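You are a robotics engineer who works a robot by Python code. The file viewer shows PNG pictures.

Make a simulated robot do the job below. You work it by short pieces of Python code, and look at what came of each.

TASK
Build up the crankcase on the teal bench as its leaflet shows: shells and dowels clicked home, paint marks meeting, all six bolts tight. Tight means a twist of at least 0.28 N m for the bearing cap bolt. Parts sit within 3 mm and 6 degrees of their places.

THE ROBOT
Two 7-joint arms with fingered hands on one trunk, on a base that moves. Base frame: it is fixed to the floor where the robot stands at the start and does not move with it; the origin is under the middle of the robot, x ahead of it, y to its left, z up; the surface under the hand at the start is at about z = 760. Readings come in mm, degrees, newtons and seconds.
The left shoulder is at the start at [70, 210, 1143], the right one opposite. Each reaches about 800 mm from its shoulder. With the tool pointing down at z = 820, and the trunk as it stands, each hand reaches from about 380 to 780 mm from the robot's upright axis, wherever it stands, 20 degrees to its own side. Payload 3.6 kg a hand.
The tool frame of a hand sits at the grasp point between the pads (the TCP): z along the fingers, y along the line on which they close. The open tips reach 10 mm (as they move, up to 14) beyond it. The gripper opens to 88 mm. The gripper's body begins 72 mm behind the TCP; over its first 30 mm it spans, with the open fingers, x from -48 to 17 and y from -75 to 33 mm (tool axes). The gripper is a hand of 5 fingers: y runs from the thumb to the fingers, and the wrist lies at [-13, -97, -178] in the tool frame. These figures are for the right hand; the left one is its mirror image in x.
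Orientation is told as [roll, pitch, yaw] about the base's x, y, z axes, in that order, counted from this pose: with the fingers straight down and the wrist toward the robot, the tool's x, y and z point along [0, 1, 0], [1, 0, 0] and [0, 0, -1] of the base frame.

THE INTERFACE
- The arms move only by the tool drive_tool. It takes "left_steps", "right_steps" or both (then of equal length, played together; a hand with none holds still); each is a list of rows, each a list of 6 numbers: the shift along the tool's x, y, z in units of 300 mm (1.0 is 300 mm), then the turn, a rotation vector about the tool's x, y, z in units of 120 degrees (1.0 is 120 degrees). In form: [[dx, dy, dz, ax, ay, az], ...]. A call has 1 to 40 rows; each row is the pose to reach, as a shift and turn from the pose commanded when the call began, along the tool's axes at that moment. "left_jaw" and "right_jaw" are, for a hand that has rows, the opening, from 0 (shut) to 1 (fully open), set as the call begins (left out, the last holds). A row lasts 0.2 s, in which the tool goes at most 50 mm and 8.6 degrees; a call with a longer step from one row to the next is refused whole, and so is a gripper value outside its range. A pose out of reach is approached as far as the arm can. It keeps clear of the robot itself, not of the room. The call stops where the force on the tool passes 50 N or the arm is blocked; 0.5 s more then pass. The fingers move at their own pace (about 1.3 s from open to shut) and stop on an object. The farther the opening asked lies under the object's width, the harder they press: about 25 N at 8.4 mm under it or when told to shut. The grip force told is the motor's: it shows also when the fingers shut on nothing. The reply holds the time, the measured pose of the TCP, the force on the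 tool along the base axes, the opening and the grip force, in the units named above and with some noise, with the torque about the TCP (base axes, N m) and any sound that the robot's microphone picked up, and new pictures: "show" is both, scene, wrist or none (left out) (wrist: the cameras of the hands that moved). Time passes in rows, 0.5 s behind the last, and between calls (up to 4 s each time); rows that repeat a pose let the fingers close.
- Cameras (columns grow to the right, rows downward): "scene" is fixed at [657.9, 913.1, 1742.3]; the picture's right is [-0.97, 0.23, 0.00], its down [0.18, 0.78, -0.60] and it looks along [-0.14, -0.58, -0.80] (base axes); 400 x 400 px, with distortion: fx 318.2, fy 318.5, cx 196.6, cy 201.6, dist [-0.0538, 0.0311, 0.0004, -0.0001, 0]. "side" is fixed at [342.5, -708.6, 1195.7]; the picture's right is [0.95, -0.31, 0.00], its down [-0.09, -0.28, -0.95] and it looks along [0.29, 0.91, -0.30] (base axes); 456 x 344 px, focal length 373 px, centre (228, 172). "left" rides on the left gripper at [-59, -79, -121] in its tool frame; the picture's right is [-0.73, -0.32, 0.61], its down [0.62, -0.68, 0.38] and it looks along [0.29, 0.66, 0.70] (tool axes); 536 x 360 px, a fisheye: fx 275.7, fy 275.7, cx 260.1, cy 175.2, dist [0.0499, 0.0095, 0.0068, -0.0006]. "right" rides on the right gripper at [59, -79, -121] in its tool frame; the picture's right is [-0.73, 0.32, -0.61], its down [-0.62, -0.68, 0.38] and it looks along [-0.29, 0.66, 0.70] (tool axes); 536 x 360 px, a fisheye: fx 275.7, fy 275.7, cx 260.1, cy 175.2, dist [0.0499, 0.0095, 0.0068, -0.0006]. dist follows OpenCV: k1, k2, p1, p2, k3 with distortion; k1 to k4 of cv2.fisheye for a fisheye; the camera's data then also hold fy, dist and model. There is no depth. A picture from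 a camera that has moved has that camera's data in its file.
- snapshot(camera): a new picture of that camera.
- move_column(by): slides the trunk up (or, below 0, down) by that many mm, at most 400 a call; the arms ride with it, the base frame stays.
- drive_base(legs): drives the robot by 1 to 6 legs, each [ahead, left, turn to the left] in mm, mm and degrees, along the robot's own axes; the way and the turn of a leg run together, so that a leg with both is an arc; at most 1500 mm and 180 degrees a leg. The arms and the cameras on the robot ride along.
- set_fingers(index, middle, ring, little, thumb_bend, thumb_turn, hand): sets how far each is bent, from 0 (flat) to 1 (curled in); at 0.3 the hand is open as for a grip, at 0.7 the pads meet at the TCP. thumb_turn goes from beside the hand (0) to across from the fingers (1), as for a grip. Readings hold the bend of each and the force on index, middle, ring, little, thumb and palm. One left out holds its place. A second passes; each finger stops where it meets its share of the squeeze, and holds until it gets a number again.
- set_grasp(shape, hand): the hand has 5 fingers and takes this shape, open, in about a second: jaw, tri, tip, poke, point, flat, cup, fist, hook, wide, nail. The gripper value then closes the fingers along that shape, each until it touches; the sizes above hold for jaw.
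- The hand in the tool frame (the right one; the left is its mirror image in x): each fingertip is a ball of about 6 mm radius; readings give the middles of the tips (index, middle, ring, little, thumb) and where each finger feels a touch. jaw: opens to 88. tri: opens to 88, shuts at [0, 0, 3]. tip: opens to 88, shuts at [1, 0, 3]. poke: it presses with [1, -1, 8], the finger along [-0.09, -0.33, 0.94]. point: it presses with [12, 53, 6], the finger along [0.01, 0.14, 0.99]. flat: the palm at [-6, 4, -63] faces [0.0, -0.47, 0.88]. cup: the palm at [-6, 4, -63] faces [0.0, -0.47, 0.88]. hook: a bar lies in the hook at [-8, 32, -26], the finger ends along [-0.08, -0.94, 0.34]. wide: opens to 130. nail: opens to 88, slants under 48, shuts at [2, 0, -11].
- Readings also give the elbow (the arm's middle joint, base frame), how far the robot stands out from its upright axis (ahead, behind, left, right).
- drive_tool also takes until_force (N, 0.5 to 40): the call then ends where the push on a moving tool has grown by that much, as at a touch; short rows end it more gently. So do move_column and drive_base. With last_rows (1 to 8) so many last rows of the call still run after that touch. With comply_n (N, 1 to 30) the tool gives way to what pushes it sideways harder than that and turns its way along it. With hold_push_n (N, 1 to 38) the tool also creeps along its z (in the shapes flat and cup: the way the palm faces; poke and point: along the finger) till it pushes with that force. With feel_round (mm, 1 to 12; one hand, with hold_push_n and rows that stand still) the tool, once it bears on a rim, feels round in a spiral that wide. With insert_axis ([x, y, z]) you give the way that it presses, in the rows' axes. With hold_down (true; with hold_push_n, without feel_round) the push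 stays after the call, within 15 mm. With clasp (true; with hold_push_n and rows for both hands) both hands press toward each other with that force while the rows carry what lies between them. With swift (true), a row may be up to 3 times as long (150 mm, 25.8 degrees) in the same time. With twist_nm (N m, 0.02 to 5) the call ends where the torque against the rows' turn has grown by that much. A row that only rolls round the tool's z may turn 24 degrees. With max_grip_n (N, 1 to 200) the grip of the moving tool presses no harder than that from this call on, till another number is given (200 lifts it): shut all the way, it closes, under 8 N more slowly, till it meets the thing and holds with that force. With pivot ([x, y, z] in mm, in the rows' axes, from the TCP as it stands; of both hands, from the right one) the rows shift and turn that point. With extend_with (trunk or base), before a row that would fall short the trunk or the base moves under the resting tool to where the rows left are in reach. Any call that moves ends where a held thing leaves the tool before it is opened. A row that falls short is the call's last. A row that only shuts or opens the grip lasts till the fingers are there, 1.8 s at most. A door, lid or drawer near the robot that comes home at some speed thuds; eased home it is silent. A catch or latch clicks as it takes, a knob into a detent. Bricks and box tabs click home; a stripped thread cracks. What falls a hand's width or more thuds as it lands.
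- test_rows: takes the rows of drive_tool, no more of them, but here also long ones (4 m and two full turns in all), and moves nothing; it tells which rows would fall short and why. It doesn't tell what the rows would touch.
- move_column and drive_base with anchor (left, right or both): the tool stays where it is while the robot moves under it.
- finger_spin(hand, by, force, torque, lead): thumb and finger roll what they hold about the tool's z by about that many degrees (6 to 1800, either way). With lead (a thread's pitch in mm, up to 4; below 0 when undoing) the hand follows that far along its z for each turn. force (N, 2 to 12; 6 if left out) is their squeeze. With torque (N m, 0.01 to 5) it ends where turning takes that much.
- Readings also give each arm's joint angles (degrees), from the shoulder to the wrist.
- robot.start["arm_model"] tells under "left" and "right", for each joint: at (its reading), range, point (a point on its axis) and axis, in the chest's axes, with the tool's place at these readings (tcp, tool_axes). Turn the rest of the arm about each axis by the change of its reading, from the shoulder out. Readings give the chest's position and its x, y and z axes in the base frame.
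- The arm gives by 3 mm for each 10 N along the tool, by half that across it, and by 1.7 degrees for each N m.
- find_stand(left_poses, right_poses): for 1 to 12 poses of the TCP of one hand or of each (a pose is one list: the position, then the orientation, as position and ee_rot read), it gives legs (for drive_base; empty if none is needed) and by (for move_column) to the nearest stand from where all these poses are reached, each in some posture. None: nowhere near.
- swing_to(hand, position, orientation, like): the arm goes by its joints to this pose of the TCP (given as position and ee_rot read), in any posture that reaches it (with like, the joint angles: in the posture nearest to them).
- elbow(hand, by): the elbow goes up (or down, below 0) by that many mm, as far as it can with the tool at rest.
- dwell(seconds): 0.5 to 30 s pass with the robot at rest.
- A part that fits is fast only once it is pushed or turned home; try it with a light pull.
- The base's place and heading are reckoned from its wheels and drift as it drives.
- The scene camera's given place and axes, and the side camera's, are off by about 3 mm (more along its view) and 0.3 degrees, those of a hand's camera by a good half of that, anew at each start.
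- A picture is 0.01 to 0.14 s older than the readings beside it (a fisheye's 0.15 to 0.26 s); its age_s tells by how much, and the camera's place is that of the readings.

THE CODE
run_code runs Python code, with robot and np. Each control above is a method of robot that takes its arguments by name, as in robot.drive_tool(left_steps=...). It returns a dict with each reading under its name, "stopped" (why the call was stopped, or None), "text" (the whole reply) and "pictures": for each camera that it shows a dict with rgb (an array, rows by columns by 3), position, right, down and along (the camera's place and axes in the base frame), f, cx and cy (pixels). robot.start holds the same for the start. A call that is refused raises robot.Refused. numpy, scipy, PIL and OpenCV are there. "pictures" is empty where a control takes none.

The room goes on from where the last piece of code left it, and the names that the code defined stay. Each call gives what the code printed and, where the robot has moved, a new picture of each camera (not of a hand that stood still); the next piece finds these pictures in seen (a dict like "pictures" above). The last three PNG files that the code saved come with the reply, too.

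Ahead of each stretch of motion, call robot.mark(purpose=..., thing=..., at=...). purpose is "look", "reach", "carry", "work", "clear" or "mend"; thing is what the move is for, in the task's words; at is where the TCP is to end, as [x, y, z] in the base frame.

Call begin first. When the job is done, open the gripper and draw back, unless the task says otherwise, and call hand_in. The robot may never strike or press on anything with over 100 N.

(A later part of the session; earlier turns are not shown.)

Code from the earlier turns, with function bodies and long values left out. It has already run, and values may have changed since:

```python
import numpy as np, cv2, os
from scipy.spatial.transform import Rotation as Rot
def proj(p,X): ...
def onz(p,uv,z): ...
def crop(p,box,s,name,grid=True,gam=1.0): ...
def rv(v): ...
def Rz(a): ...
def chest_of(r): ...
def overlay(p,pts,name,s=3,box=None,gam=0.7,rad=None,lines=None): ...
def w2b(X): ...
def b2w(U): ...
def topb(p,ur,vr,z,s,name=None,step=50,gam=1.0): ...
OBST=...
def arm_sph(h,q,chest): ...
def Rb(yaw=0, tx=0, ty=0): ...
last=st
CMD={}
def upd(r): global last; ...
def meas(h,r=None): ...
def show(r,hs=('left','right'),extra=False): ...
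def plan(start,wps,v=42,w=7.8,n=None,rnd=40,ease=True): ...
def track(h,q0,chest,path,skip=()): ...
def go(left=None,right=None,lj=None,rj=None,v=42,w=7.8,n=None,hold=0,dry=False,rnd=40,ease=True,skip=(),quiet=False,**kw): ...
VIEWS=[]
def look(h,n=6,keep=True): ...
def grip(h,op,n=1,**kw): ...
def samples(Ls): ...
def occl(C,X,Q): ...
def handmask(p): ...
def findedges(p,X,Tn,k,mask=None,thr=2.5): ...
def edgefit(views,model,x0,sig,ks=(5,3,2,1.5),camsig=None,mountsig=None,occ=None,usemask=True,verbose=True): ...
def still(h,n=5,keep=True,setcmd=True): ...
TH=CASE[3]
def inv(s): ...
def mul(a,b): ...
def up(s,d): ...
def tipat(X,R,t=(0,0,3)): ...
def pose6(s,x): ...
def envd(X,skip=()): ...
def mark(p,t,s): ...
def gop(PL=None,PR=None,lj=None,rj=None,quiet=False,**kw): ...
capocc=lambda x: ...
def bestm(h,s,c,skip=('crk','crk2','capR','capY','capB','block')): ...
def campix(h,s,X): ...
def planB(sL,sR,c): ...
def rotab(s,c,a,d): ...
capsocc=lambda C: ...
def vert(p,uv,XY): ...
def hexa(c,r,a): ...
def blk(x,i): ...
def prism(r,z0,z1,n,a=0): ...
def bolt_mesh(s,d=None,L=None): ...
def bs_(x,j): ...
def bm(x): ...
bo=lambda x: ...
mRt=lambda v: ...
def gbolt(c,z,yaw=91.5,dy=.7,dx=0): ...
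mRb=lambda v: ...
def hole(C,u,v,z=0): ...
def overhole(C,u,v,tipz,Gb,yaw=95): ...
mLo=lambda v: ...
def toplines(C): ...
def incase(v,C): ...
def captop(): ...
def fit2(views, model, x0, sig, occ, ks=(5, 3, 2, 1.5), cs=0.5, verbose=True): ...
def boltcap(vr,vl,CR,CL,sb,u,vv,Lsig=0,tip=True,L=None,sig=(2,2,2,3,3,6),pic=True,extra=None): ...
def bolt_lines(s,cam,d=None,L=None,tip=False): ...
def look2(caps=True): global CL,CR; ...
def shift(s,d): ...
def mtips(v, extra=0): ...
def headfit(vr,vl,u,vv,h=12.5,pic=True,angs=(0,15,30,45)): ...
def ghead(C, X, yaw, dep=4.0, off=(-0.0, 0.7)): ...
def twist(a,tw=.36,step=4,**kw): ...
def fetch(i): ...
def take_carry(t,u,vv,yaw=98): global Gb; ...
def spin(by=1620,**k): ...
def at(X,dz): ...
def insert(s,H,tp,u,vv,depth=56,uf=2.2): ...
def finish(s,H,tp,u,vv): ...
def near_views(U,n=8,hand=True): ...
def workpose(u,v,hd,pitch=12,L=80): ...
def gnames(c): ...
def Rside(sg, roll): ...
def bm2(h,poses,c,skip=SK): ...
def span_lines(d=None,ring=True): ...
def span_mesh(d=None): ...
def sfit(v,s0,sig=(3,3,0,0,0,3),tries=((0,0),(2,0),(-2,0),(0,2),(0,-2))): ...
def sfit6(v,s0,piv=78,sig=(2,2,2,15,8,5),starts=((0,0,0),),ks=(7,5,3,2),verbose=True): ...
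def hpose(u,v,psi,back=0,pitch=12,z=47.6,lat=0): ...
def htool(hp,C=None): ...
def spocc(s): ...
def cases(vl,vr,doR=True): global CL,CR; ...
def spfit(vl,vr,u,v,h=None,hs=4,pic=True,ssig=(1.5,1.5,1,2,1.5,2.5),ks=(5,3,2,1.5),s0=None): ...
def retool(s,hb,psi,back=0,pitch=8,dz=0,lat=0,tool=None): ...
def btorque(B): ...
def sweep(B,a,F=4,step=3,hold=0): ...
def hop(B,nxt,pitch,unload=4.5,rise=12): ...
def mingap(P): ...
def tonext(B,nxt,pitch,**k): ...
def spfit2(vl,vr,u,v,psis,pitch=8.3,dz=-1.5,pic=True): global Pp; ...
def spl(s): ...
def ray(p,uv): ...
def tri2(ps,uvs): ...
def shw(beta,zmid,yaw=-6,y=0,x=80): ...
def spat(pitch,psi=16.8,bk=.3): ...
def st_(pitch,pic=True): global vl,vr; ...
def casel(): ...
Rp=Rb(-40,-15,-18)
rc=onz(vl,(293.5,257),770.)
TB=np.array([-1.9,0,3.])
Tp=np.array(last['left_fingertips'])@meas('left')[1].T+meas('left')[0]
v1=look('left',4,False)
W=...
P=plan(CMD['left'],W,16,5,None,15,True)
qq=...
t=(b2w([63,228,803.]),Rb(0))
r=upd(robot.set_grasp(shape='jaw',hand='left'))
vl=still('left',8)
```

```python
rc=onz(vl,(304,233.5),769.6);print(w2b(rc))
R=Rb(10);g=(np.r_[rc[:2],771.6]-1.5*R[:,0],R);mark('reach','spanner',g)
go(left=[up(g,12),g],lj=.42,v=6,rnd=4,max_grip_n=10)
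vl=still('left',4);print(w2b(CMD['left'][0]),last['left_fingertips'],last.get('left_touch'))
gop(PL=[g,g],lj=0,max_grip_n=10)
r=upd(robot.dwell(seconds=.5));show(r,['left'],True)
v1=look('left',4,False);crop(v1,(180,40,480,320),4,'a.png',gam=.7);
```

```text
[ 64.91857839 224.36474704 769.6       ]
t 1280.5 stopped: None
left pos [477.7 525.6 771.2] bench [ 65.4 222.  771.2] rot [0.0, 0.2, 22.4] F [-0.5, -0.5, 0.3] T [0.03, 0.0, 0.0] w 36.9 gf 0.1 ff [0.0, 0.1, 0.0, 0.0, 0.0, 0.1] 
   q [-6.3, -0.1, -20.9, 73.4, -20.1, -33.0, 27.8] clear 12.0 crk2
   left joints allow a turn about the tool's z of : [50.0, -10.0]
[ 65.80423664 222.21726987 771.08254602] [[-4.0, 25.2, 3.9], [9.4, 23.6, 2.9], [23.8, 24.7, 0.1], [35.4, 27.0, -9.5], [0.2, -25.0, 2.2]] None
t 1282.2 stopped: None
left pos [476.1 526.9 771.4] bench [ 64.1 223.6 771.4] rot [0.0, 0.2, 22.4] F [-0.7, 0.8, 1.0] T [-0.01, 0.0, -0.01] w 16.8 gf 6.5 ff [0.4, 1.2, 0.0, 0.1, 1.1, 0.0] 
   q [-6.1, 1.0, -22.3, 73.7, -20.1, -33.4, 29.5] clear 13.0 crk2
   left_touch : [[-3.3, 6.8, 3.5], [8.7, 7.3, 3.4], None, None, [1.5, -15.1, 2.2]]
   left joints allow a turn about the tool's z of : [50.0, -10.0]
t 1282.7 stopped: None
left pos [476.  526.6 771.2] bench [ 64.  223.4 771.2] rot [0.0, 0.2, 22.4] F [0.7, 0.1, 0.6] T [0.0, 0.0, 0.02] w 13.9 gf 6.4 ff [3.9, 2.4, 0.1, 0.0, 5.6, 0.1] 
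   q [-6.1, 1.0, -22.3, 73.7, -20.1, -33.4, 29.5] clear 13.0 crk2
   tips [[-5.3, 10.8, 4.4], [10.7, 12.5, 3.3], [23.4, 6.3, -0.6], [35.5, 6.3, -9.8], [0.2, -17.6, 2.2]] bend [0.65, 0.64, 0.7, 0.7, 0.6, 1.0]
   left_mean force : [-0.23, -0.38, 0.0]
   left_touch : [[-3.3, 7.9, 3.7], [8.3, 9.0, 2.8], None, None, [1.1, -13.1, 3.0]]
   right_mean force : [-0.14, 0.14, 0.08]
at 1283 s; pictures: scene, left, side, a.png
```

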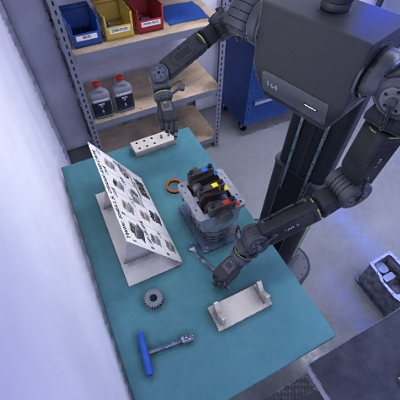

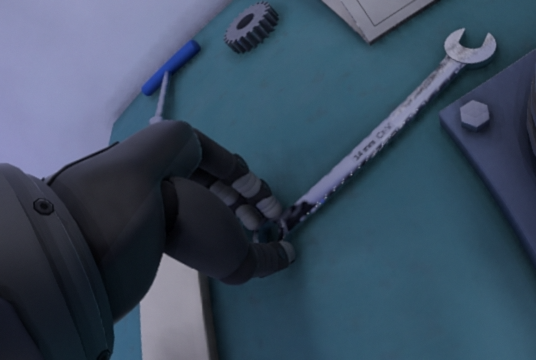

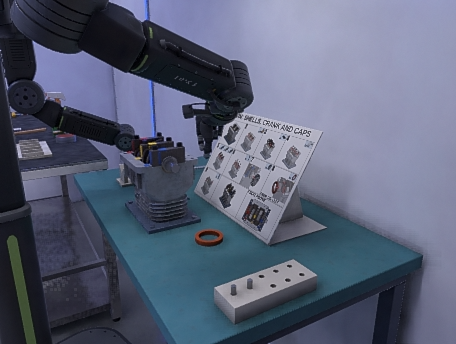

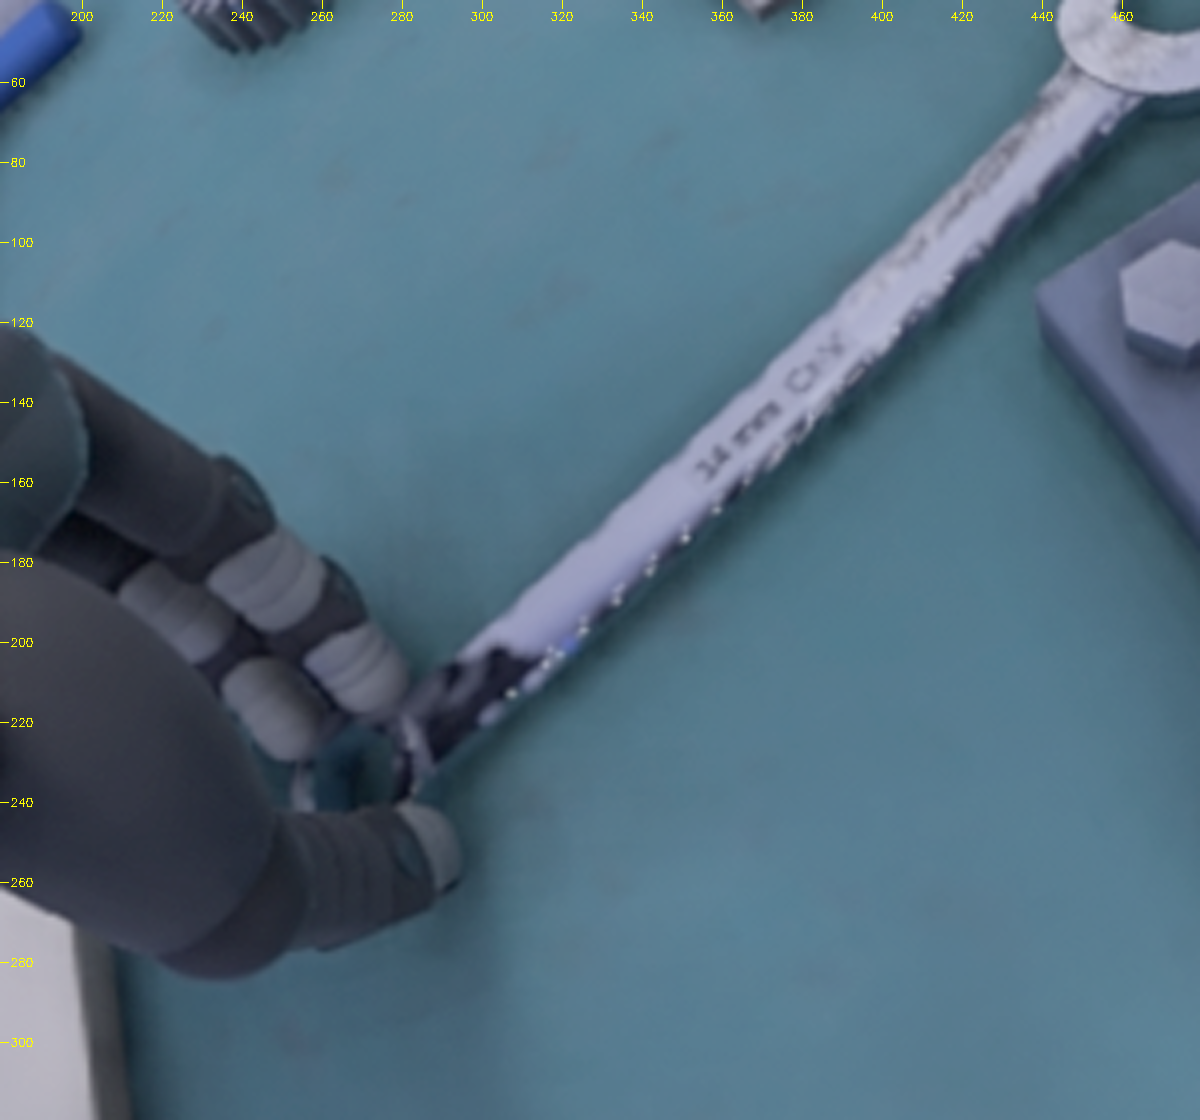

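```python
W=[(b2w([65,238,785.]),Rb(9)),(b2w([68,288,786.]),Rb(6)),(b2w([65,329,786.]),Rb(-4)),(b2w([65,329,782.5]),Rb(-4))]
go(left=W,v=14,w=5,rnd=6,dry=True,skip=('cradle',))
mark('carry','spanner',W[-1]);go(left=W,v=14,w=5,rnd=6)
vl=still('left',8);crop(vl,(0,0,536,360),2.5,'a.png',gam=.7);topb(vl,(-40,150),(130,380),768,3,'b.png',50,.7);print(last.get('left_touch'),last['left_mean force'])
```

```text
left 10 {'worst': (14, 'post1', 5), 'jm': 25, 'err': np.float64(0.4), 'q': array([  3.,  25., -36.,  74.,  18., -27.,  11.])}
every row is in reach
left fingertips at the last pose, as now bent (base frame): [[465.0, 626.0, 778.0], [465.0, 641.0, 779.0], [456.0, 653.0, 782.0], [455.0, 666.0, 792.0], [437.0, 627.0, 780.0]]
t 1283.9 stopped: stopped in row 4 (left hand): the held thing left the tool; the commanded pose is now the measured one
left pos [474.5 539.  783.9] bench [ 65.2 235.8 783.9] rot [0.2, -0.1, 21.3] F [0.4, 0.2, 0.0] T [0.01, 0.03, -0.06] w 7.4 gf 9.4 ff [0.0, 0.0, 0.0, 0.0, 0.0, 0.1] 
   q [-4.5, 7.8, -28.7, 77.2, -16.3, -36.2, 34.1] clear 28.0 crk2
   left joints allow a turn about the tool's z of : [50.0, -20.0]
   stopped in row 4 (left hand) : the held thing left the tool; the commanded pose is now the measured one
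None [-0.08, 0.04, 0.36]
at 1285 s; pictures: scene, left, side, a.png, b.png
```

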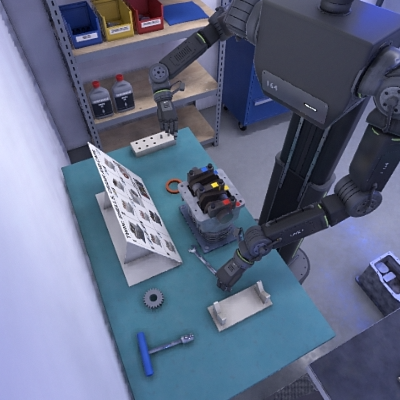

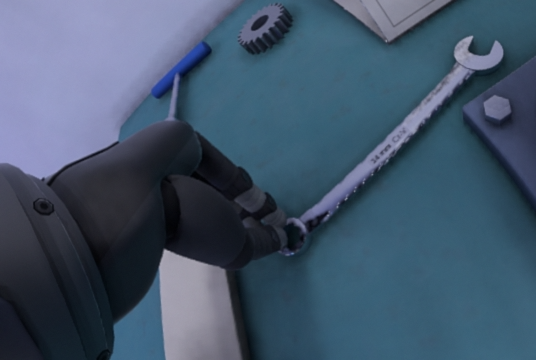

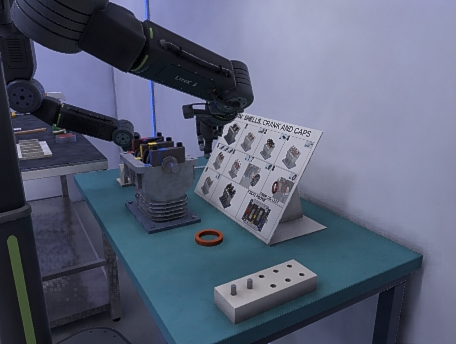

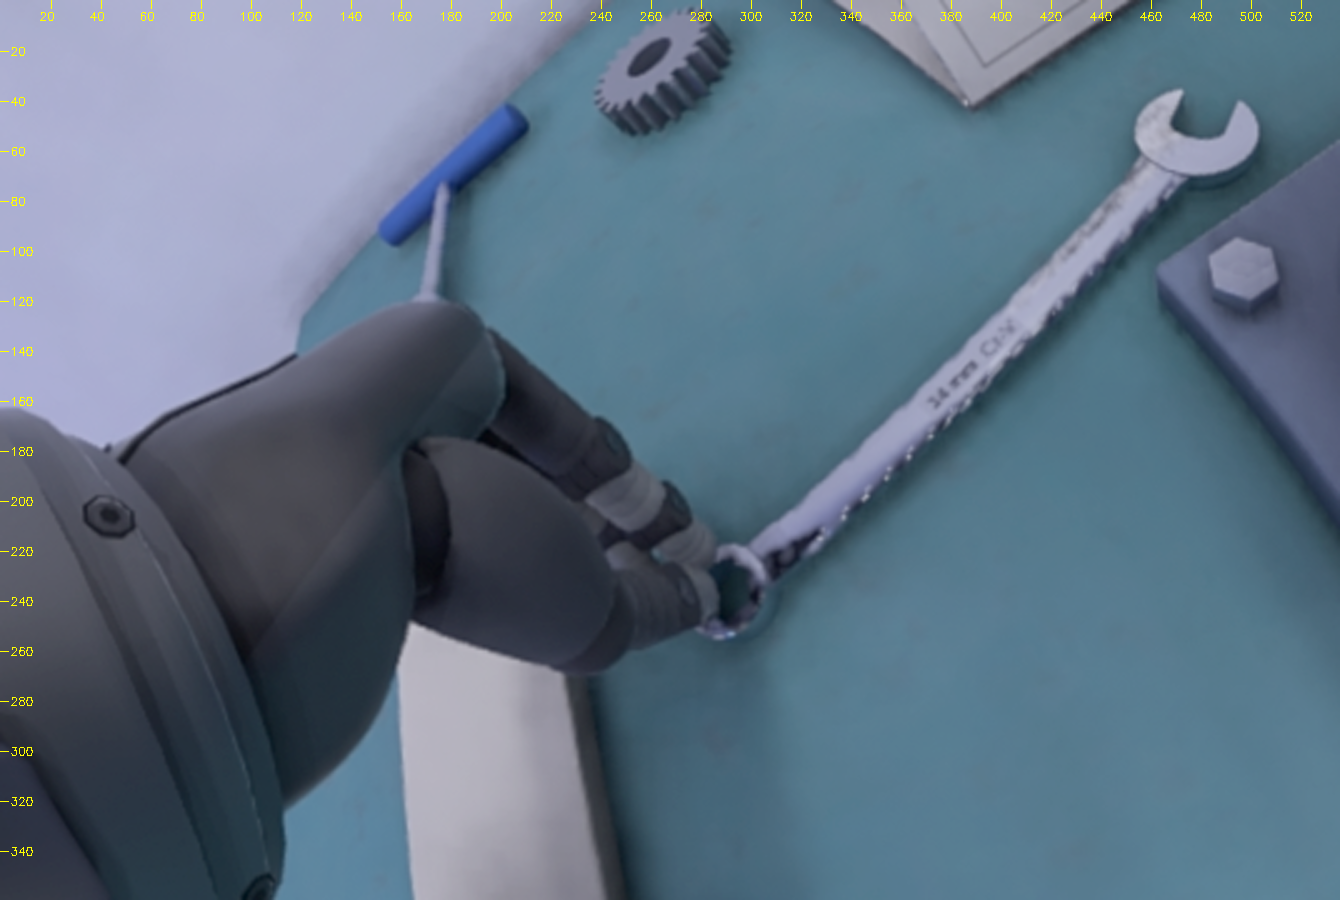

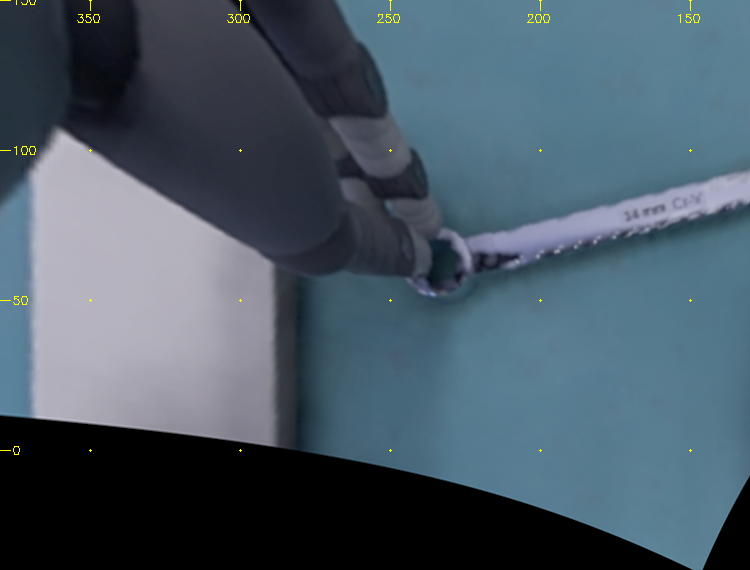

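```python
t=(b2w([62,237,790.]),Rb(8));mark('mend','spanner',t)
go(left=[t],v=10,ease=False,quiet=True)
r=upd(robot.set_grasp(shape='nail',hand='left'))
grip('left',.385,max_grip_n=5)
vl=still('left',8);print(last['left_fingertips']);crop(vl,(220,160,380,300),6,'a.png',gam=.7);
```

```text
t 1288.6 stopped: None
left pos [470.3 540.1 789.7] bench [ 61.3 237.8 789.7] rot [-0.2, 0.2, 20.3] F [0.5, -0.6, -0.6] T [-0.02, 0.04, -0.03] w 34.2 gf 0.0 ff [0.1, 0.1, 0.0, 0.0, 0.0, 0.1] 
   q [-4.5, 10.1, -30.6, 79.8, -14.0, -37.6, 34.1] clear 30.0 post1
   tips [[-1.5, 23.3, -10.6], [7.6, -2.1, -39.8], [21.4, -5.7, -46.8], [30.3, -6.1, -52.0], [-0.5, -24.6, -11.5]] bend [0.63, 0.93, 0.95, 0.96, 0.43, 1.0]
   left_mean force : [-0.03, -0.22, -0.14]
   right_mean force : [0.17, -0.02, 0.02]
   left joints allow a turn about the tool's z of : [50.0, -30.0]
[[-1.5, 23.3, -10.6], [7.6, -2.1, -39.8], [21.4, -5.7, -46.8], [30.3, -6.1, -52.0], [-0.5, -24.6, -11.5]]
at 1289 s; pictures: scene, left, side, a.png
```

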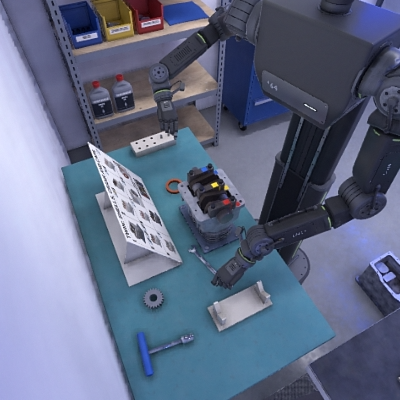

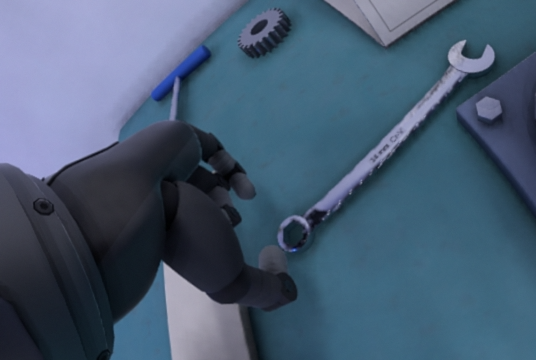

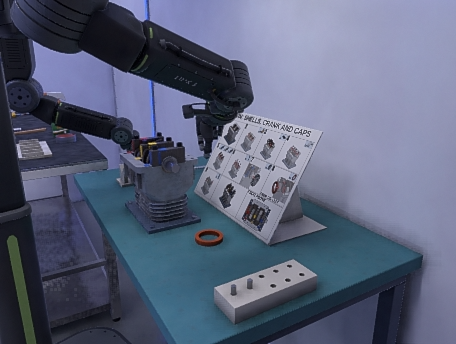

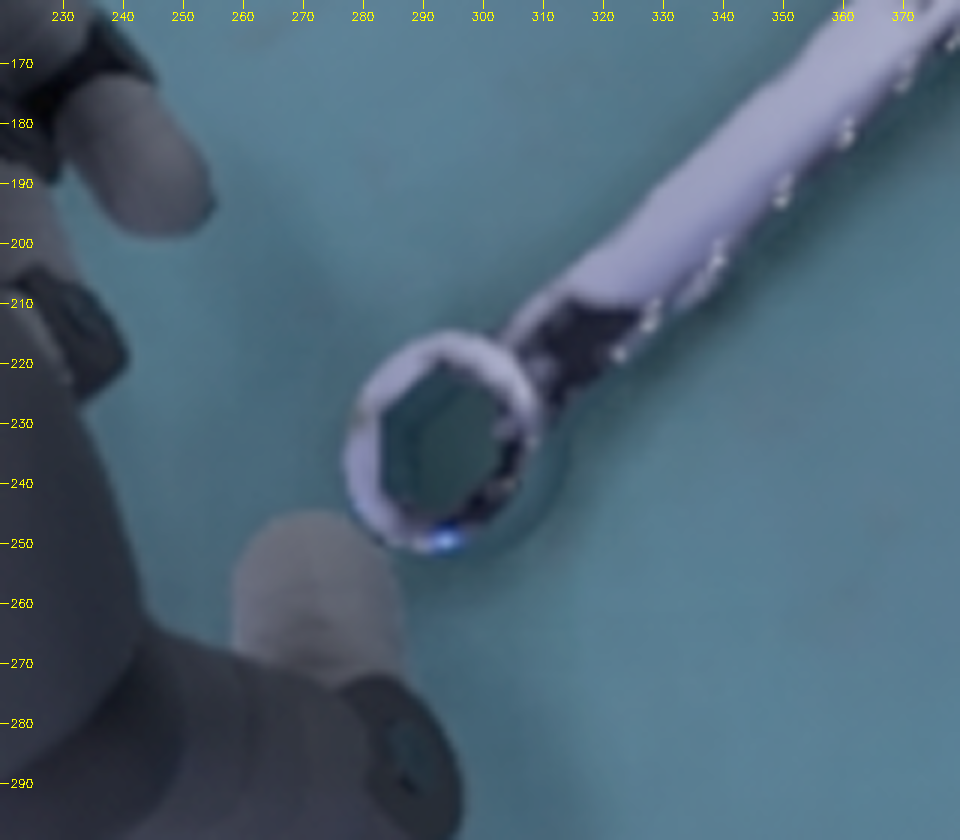

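```python
rc=onz(vl,(293,233),769.);print(w2b(rc))
R=Rb(8);g=(np.r_[rc[:2],756.]+1.0*R[:,0]-0.6*R[:,1],R);mark('reach','spanner',g)
go(left=[g],dry=True,skip=('cradle',))
gop(PL=[up(g,z) for z in (26,18,11,6,3,1,-1,-3)],until_force=3)
r=upd(robot.drive_tool(left_steps=[[0]*6]*2,hold_push_n=3))
r=upd(robot.drive_tool(left_steps=[[0]*6]*3,left_jaw=0.0,max_grip_n=6,hold_push_n=3));show(r,['left'],True)
CMD['left']=meas('left')
v1=look('left',4,False);crop(v1,(200,150,360,300),6,'a.png',gam=.7);
```

```text
[ 62.3783278  234.84333387 769.        ]
left 2 {'worst': (21, 'bench', 1), 'jm': 30, 'err': np.float64(0.0), 'q': array([ -2.,   7., -30.,  69., -18., -30.,  36.])}
every row is in reach
left fingertips at the last pose, as now bent (base frame): [[493.0, 545.0, 766.0], [465.0, 543.0, 795.0], [458.0, 556.0, 802.0], [453.0, 565.0, 807.0], [449.0, 529.0, 766.0]]
t 1291.8 stopped: stopped in row 8 (left hand): the force on the tool changed by as much as was asked; the commanded pose now lies on the row's line, as far along as the tool got
left pos [470.9 537.  754.5] bench [ 61.2 234.6 754.5] rot [0.3, -0.1, 20.5] F [1.2, 0.2, 2.4] T [-0.02, -0.05, 0.01] w 33.6 gf 0.0 ff [2.3, 0.0, 0.1, 0.0, 0.0, 0.0] 
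   q [-2.6, 6.6, -29.2, 69.1, -19.0, -30.2, 36.6] clear 18.0 cradle
   left_touch : [[-4.3, 20.2, -5.7], None, None, None, None]
   left joints allow a turn about the tool's z of : [40.0, -20.0]
   stopped in row 8 (left hand) : the force on the tool changed by as much as was asked; the commanded pose now lies on the row's line, as far along as the tool got
t 1294.3 stopped: None
left pos [470.4 536.8 754.1] bench [ 60.7 234.5 754.1] rot [0.3, -0.1, 20.4] F [-0.6, 0.6, 2.6] T [-0.04, -0.02, -0.02] w 18.6 gf 6.2 ff [7.1, 0.1, 0.0, 0.0, 5.8, 0.0] 
   q [-2.6, 6.6, -29.2, 68.9, -19.0, -30.1, 36.5] clear 17.0 cradle
   tips [[-2.3, 14.4, -11.2], [6.8, -3.7, -45.3], [20.5, -5.8, -51.1], [29.4, -6.6, -55.8], [-2.2, -16.5, -11.9]] bend [0.72, 0.97, 0.99, 1.0, 0.5, 1.0]
   left_mean force : [0.04, 0.54, 1.93]
   left_touch : [[-3.4, 11.7, -8.8], None, None, None, [-1.7, -11.3, -10.9]]
   right_mean force : [-0.09, 0.04, 0.01]
   left joints allow a turn about the tool's z of : [40.0, -20.0]
at 1294 s; pictures: scene, left, side, a.png
```

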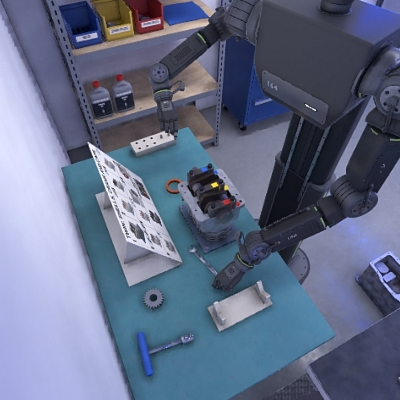

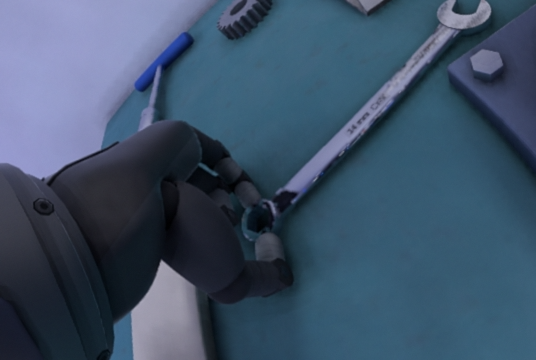

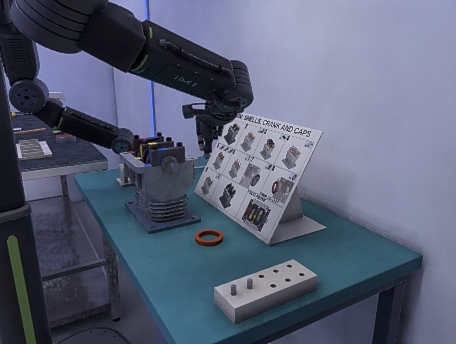

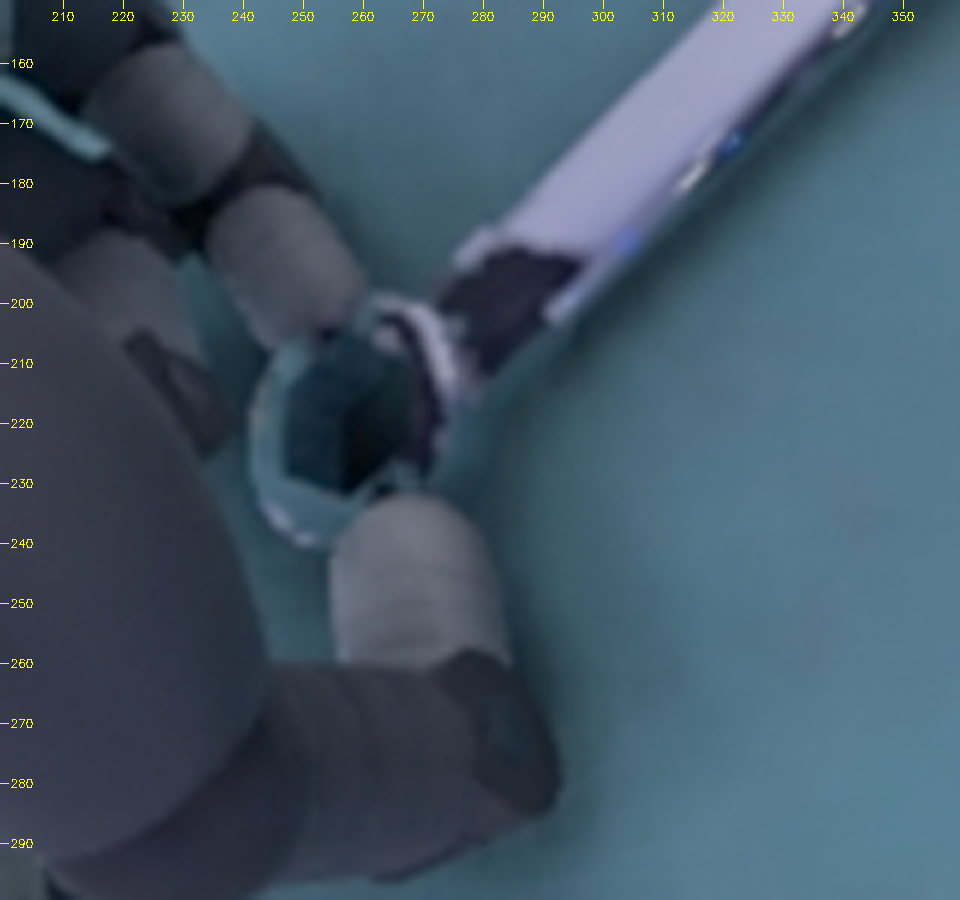

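```python
c=CMD['left']
W=[up(c,16),(b2w([59,329,770.5]),Rb(5)),(b2w([59,329,767.]),Rb(5))]
go(left=W,v=11,w=5,rnd=3,dry=True,skip=('cradle',))
mark('carry','spanner',W[-1])
P=[up(c,3),up(c,10)]+plan(up(c,10),W,12,5,None,3,True)
gop(PL=P)
vl=still('left',8);crop(vl,(0,0,536,360),2.5,'a.png',gam=.7);topb(vl,(-40,150),(130,380),768,3,'b.png',50,.7);print(last.get('left_touch'),last['left_mean force'])
```

```text
left 12 {'worst': (17, 'post2', 11), 'jm': 30, 'err': np.float64(0.3), 'q': array([  2.,  22., -34.,  71.,   3., -27.,  28.])}
every row is in reach
left fingertips at the last pose, as now bent (base frame): [[463.0, 632.0, 777.0], [444.0, 636.0, 811.0], [436.0, 648.0, 817.0], [433.0, 657.0, 822.0], [433.0, 623.0, 778.0]]
t 1297.3 stopped: None
left pos [449.  630.8 767.7] bench [ 60.  330.9 767.7] rot [0.0, 0.0, 17.6] F [-0.6, 0.3, -0.3] T [0.01, 0.03, 0.01] w 17.9 gf 6.2 ff [5.8, 0.1, 0.0, 0.1, 5.9, 0.1] 
   q [1.4, 21.6, -33.4, 71.4, 2.6, -27.0, 28.0] clear 18.0 post2
   left_touch : [[-1.6, 11.0, -10.1], None, None, None, [-2.0, -12.1, -11.0]]
   left joints allow a turn about the tool's z of : [30.0, -50.0]
[[-0.4, 11.6, -9.6], None, None, None, [-1.9, -12.1, -11.2]] [0.08, -0.03, 0.05]
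at 1298 s; pictures: scene, left, side, a.png, b.png
```

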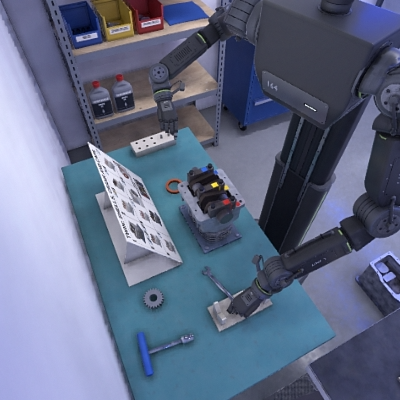

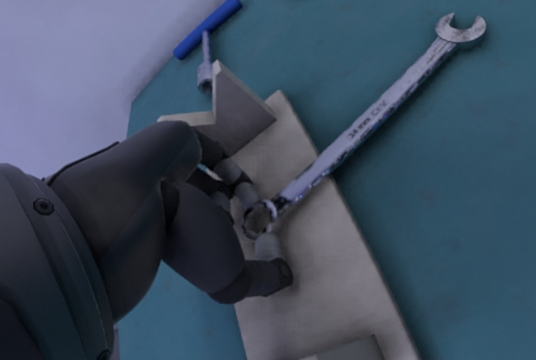

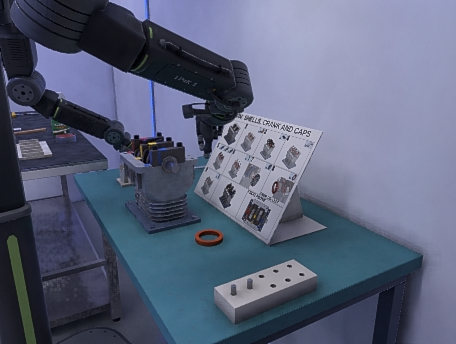

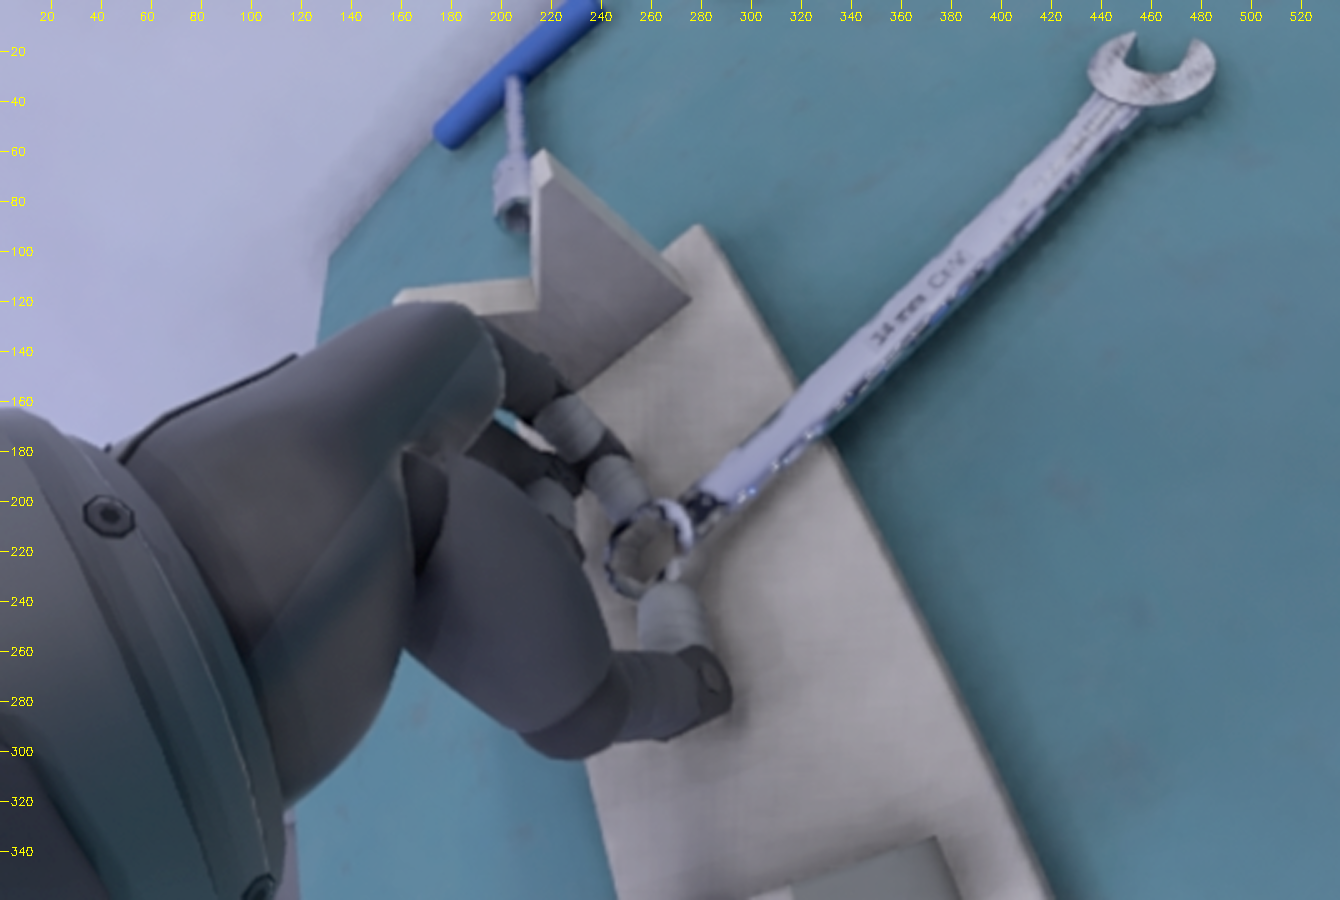

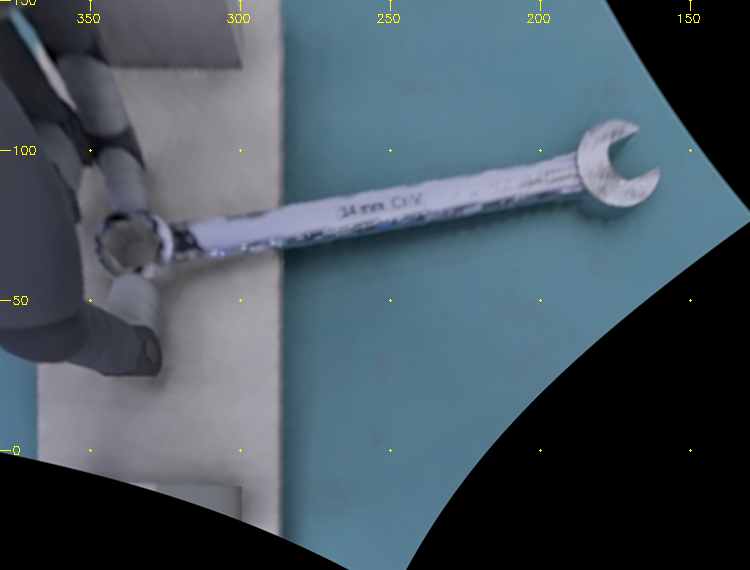

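```python
OBST['post1']=np.array([[126,298,760],[142,352,832]]);OBST['post2']=np.array([[-28,298,760],[-10,352,832]])
c=CMD['left'];mark('clear','spanner',up(c,25))
gop(PL=[up(c,-1.5)],quiet=True);grip('left',.385)
t=(b2w([77,247,793.]),Rb(8));mark('reach','spanner',t)
go(left=[up(c,22),t],v=26,rnd=8,quiet=True)
r=upd(robot.set_grasp(shape='jaw',hand='left'));show(r,['left'])
vl=still('left',8);vl['mask']=handmask(vl)
s0=(b2w([95.5,173.5,766.7]),Rz(TH+102.5)@rv([0,-4,0]))
sp=sfit6(vl,s0,piv=0,sig=(2,2,.4,1,1,3),starts=[(0,0,y_) for y_ in (-3,0,3)])
overlay(vl,None,'a.png',4,(120,70,440,350),lines=spl(sp));
```

```text
t 1300.1 stopped: None
left pos [448.2 631.2 766.2] bench [ 59.3 331.5 766.2] rot [0.0, -0.1, 17.6] F [-0.2, -0.1, 1.8] T [0.04, -0.05, 0.03] w 37.9 gf 0.0 ff [1.7, 0.0, 0.0, 0.0, 0.0, 0.1] 
   q [1.4, 21.4, -33.3, 71.0, 2.5, -26.7, 28.0] clear 17.0 post2
   tips [[-1.6, 24.8, -11.0], [7.0, -3.0, -39.9], [20.3, -6.0, -46.5], [30.9, -6.8, -52.2], [-1.9, -23.8, -10.8]] bend [0.61, 0.93, 0.95, 0.97, 0.41, 1.0]
   left_mean force : [-0.33, -0.02, 1.13]
   left_touch : [[-4.0, 22.9, -3.7], None, None, None, None]
   right_mean force : [0.16, 0.12, 0.05]
   left joints allow a turn about the tool's z of : [20.0, -50.0]
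t 1302.7 stopped: None
left pos [483.5 552.4 792.6] bench [ 76.8 247.  792.6] rot [0.0, -0.2, 20.1] F [0.5, 0.8, 0.2] T [0.03, -0.01, 0.01] w 81.0 gf 0.1 ff [0.0, 0.1, 0.0, 0.0, 0.1, 0.0] 
   q [-1.6, 11.3, -31.7, 78.4, -11.7, -37.8, 34.0] clear 21.0 post1
score 62.6 head [ 98.1 173.4 767. ] yaw/pitch/roll [103.9  -3.7  -1.3]
at 1309 s; pictures: scene, left, side, a.png
```

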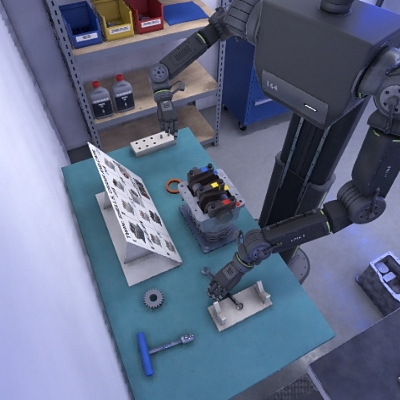

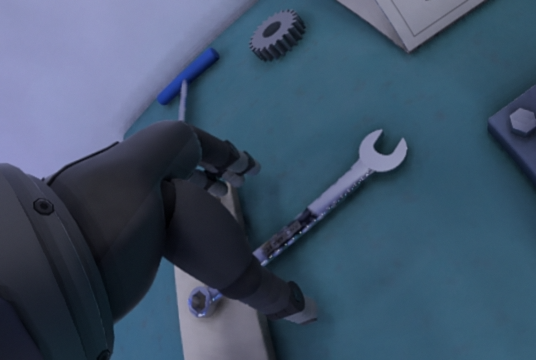

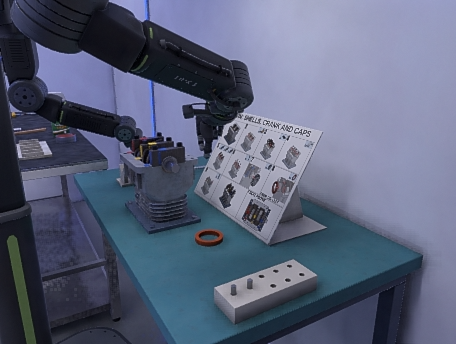

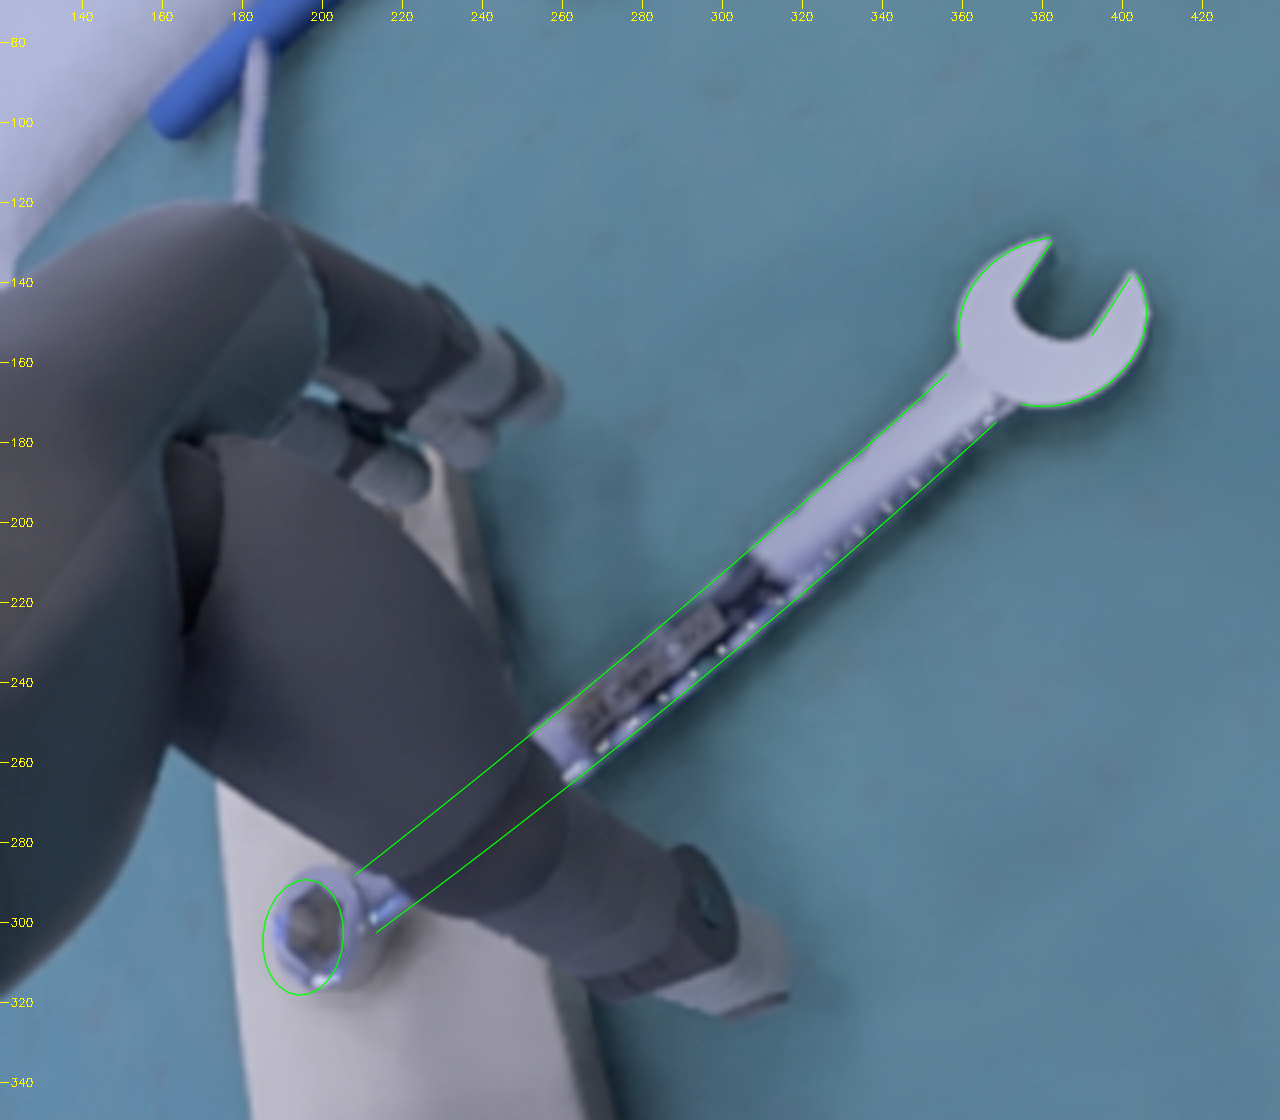

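```python
SPN2=sp
d=sp[1][:,0].copy();d[2]=0;d/=np.linalg.norm(d);yw=np.degrees(np.arctan2(d[1],d[0]))-TH
R=Rb(yw-90-4);p=sp[0]+77*d-0.3*R[:,1];g3=(np.r_[p[:2],771.3],R);print(w2b(g3[0]),yw)
mark('reach','spanner',g3)
gop(PL=[up(g3,z) for z in (20,19,18,16,12,8,4,1,0)],lj=.27,max_grip_n=14)
vl=still('left',4);print(w2b(CMD['left'][0]),last['left_fingertips'],last.get('left_touch'))
gop(PL=[g3,g3],lj=0,max_grip_n=14)
r=upd(robot.dwell(seconds=.5));show(r,['left'],True)
```

```text
[ 79.24098209 248.07794351 771.3       ] 103.9233275203148
t 1313.0 stopped: None
left pos [485.2 554.5 770.7] bench [ 79.  248.7 770.7] rot [-0.4, 0.1, 22.2] F [0.3, 0.5, 0.0] T [0.01, -0.04, 0.0] w 25.1 gf 0.1 ff [0.1, 0.0, 0.0, 0.1, 0.0, 0.0] 
   q [-0.3, 8.4, -30.2, 71.4, -14.6, -34.0, 36.4] clear 21.0 post1
   left joints allow a turn about the tool's z of : [40.0, -30.0]
[ 79.18363797 248.37482172 771.31957995] [[-4.9, 17.2, 3.5], [8.9, 17.7, 2.9], [23.1, 18.9, -0.5], [35.9, 20.0, -10.4], [0.1, -19.1, 2.0]] None
t 1314.6 stopped: None
left pos [484.9 554.4 770.5] bench [ 78.6 248.6 770.5] rot [0.1, -0.1, 22.6] F [-0.4, 0.2, 0.0] T [0.0, 0.02, 0.0] w 5.9 gf 14.0 ff [1.7, 0.8, 1.2, 0.0, 3.6, 0.1] 
   q [-0.7, 7.8, -29.6, 71.4, -16.3, -34.1, 37.0] clear 22.0 post1
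   left_touch : [[-5.9, 2.6, 3.5], [9.4, 2.0, 2.5], [22.9, 0.6, 0.6], None, [0.2, -10.0, 2.8]]
   left joints allow a turn about the tool's z of : [40.0, -30.0]
t 1315.1 stopped: None
left pos [485.  554.6 770.4] bench [ 78.8 248.8 770.4] rot [0.1, -0.1, 22.6] F [0.7, 0.6, -0.4] T [-0.01, -0.04, 0.01] w 5.4 gf 14.3 ff [9.0, 3.4, 1.5, 0.0, 13.8, 0.0] 
   q [-0.7, 7.8, -29.6, 71.3, -16.3, -34.0, 37.1] clear 22.0 post1
   tips [[-6.3, 8.7, 4.1], [9.7, 6.7, 2.4], [23.2, 5.0, 1.0], [36.2, 3.4, -10.4], [-0.6, -11.6, 2.9]] bend [0.66, 0.69, 0.7, 0.71, 0.64, 1.0]
   left_mean force : [-0.06, 0.31, -0.34]
   left_touch : [[-6.7, 5.6, 3.5], [9.4, 3.6, 2.6], [22.8, 0.8, -0.3], None, [-0.8, -8.1, 1.7]]
   right_mean force : [0.31, -0.06, -0.31]
at 1315 s; pictures: scene, left, side
```

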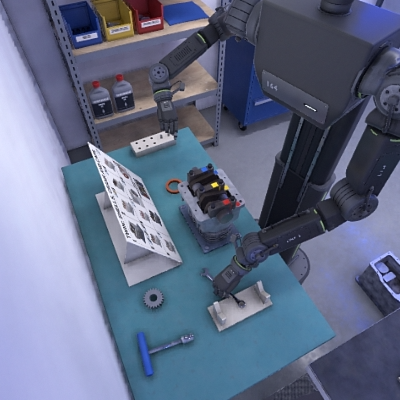

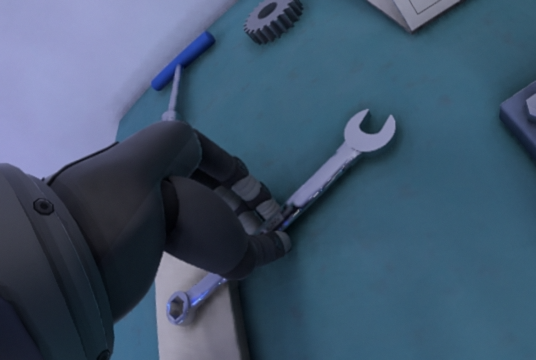

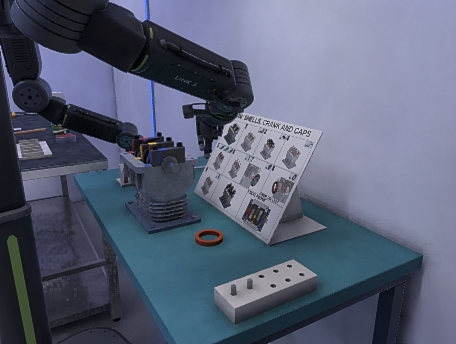

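```python
c=CMD['left'];t=up(c,25);mark('carry','spanner',t)
gop(PL=[up(c,4),up(c,12),t])
vl=still('left',8);vl['mask']=handmask(vl);print(last['left_fingertips'],last.get('left_touch'),last['left_finger forces'])
sp=sfit6(vl,up(SPN2,25),piv=80,sig=(2,2,1,4,2,4),starts=[(0,0,y_) for y_ in (0,3,6,9)])
SH=mul(inv(vl['fused']),sp);print('spanner in tool',SH[0].round(1),(SH[0]+SH[1]@[77,0,-3]).round(1),Rot.from_matrix(SH[1]@np.diag([1,-1,-1])).as_rotvec(degrees=True).round(1))
overlay(vl,None,'a.png',4,(120,70,440,350),lines=spl(sp))
idx=[i for i,p in enumerate(VIEWS) if p.get('cam')=='left' and w2b(p['position'])[2]>1090][-1];pf=VIEWS[idx];print(idx,w2b(pf['position']))
def hexang(p,C,u,v,angs=(0,10,20,30,40,50)):
    a=incase(p,C);a['mask']=handmask(p);res=[]
    for an in angs:
        s0=(np.array([u,v,51.5]),Rz(an))
        xx,_,_=edgefit([a],lambda x:bolt_lines(pose6(s0,x),a['position'],L=0),np.zeros(6),[.7,.7,.4,0,0,6],ks=(3,2,1.5),occ=lambda x:bolt_mesh(pose6(s0,x),L=0),verbose=False)
        s1=pose6(s0,xx);X,Tn=samples(bolt_lines(s1,a['position'],L=0));e,n,w=findedges(a,X,Tn,1.5,a['mask']);w=w*~occl(a['position'],X,bolt_mesh(s1,L=0))
        res.append((round((w*np.exp(-(((proj(a,X)-e)*n).sum(1)/.6)**2)).sum(),1),round((an+xx[5])%60,1)))
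    return sorted(res,reverse=True)[:3]
C_=(np.array([461.57,297.29,929.37]),Rz(12.46))
for k in ((34,75),(-34,75),(34,0)): print(k,hexang(pf,C_,*k))
crop(pf,(365,125,415,175),14,'b.png',gam=.5);
```

```text
t 1316.7 stopped: None
left pos [486.2 554.2 795.9] bench [ 79.9 248.1 795.9] rot [0.1, -0.1, 22.6] F [0.2, -1.0, -1.4] T [-0.01, 0.0, 0.01] w 5.3 gf 14.2 ff [8.3, 3.8, 1.4, 0.0, 13.4, 0.1] 
   q [-1.4, 10.7, -31.8, 78.6, -14.1, -39.5, 37.6] clear 21.0 post1
   left_touch : [[-3.8, 5.0, 3.9], [8.8, 2.0, 3.1], [21.9, 1.3, 0.3], None, [-0.3, -8.3, 1.5]]
   left joints allow a turn about the tool's z of : [50.0, -30.0]
[[-1.0, 9.1, 5.1], [9.4, 7.4, 3.2], [23.4, 4.7, 0.2], [35.5, 2.9, -10.3], [-0.6, -11.6, 2.9]] [[-2.6, 5.0, 4.2], [8.5, 2.7, 2.3], [22.3, -0.2, -0.1], None, [-0.8, -8.0, 2.1]] [8.4, 3.7, 1.2, 0.1, 13.5, 0.0]
score 71.1 head [106.4 176.9 789.5] yaw/pitch/roll [111.   -5.2   2.8]
spanner in tool [-74.6  14.1   5.8] [ 1.  -0.5  1.9] [  3.4   4.9 -11. ]
274 [  88.15761076  163.29021714 1116.8       ]
(34, 75) [(np.float64(37.1), np.float64(15.7)), (np.float64(37.0), np.float64(17.1)), (np.float64(35.8), np.float64(19.5))]
(-34, 75) [(np.float64(46.9), np.float64(35.7)), (np.float64(45.1), np.float64(37.7)), (np.float64(40.2), np.float64(40.5))]
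(34, 0) [(np.float64(39.7), np.float64(36.8)), (np.float64(39.5), np.float64(33.6)), (np.float64(38.0), np.float64(40.8))]
at 1317 s; pictures: scene, left, side, a.png, b.png
```

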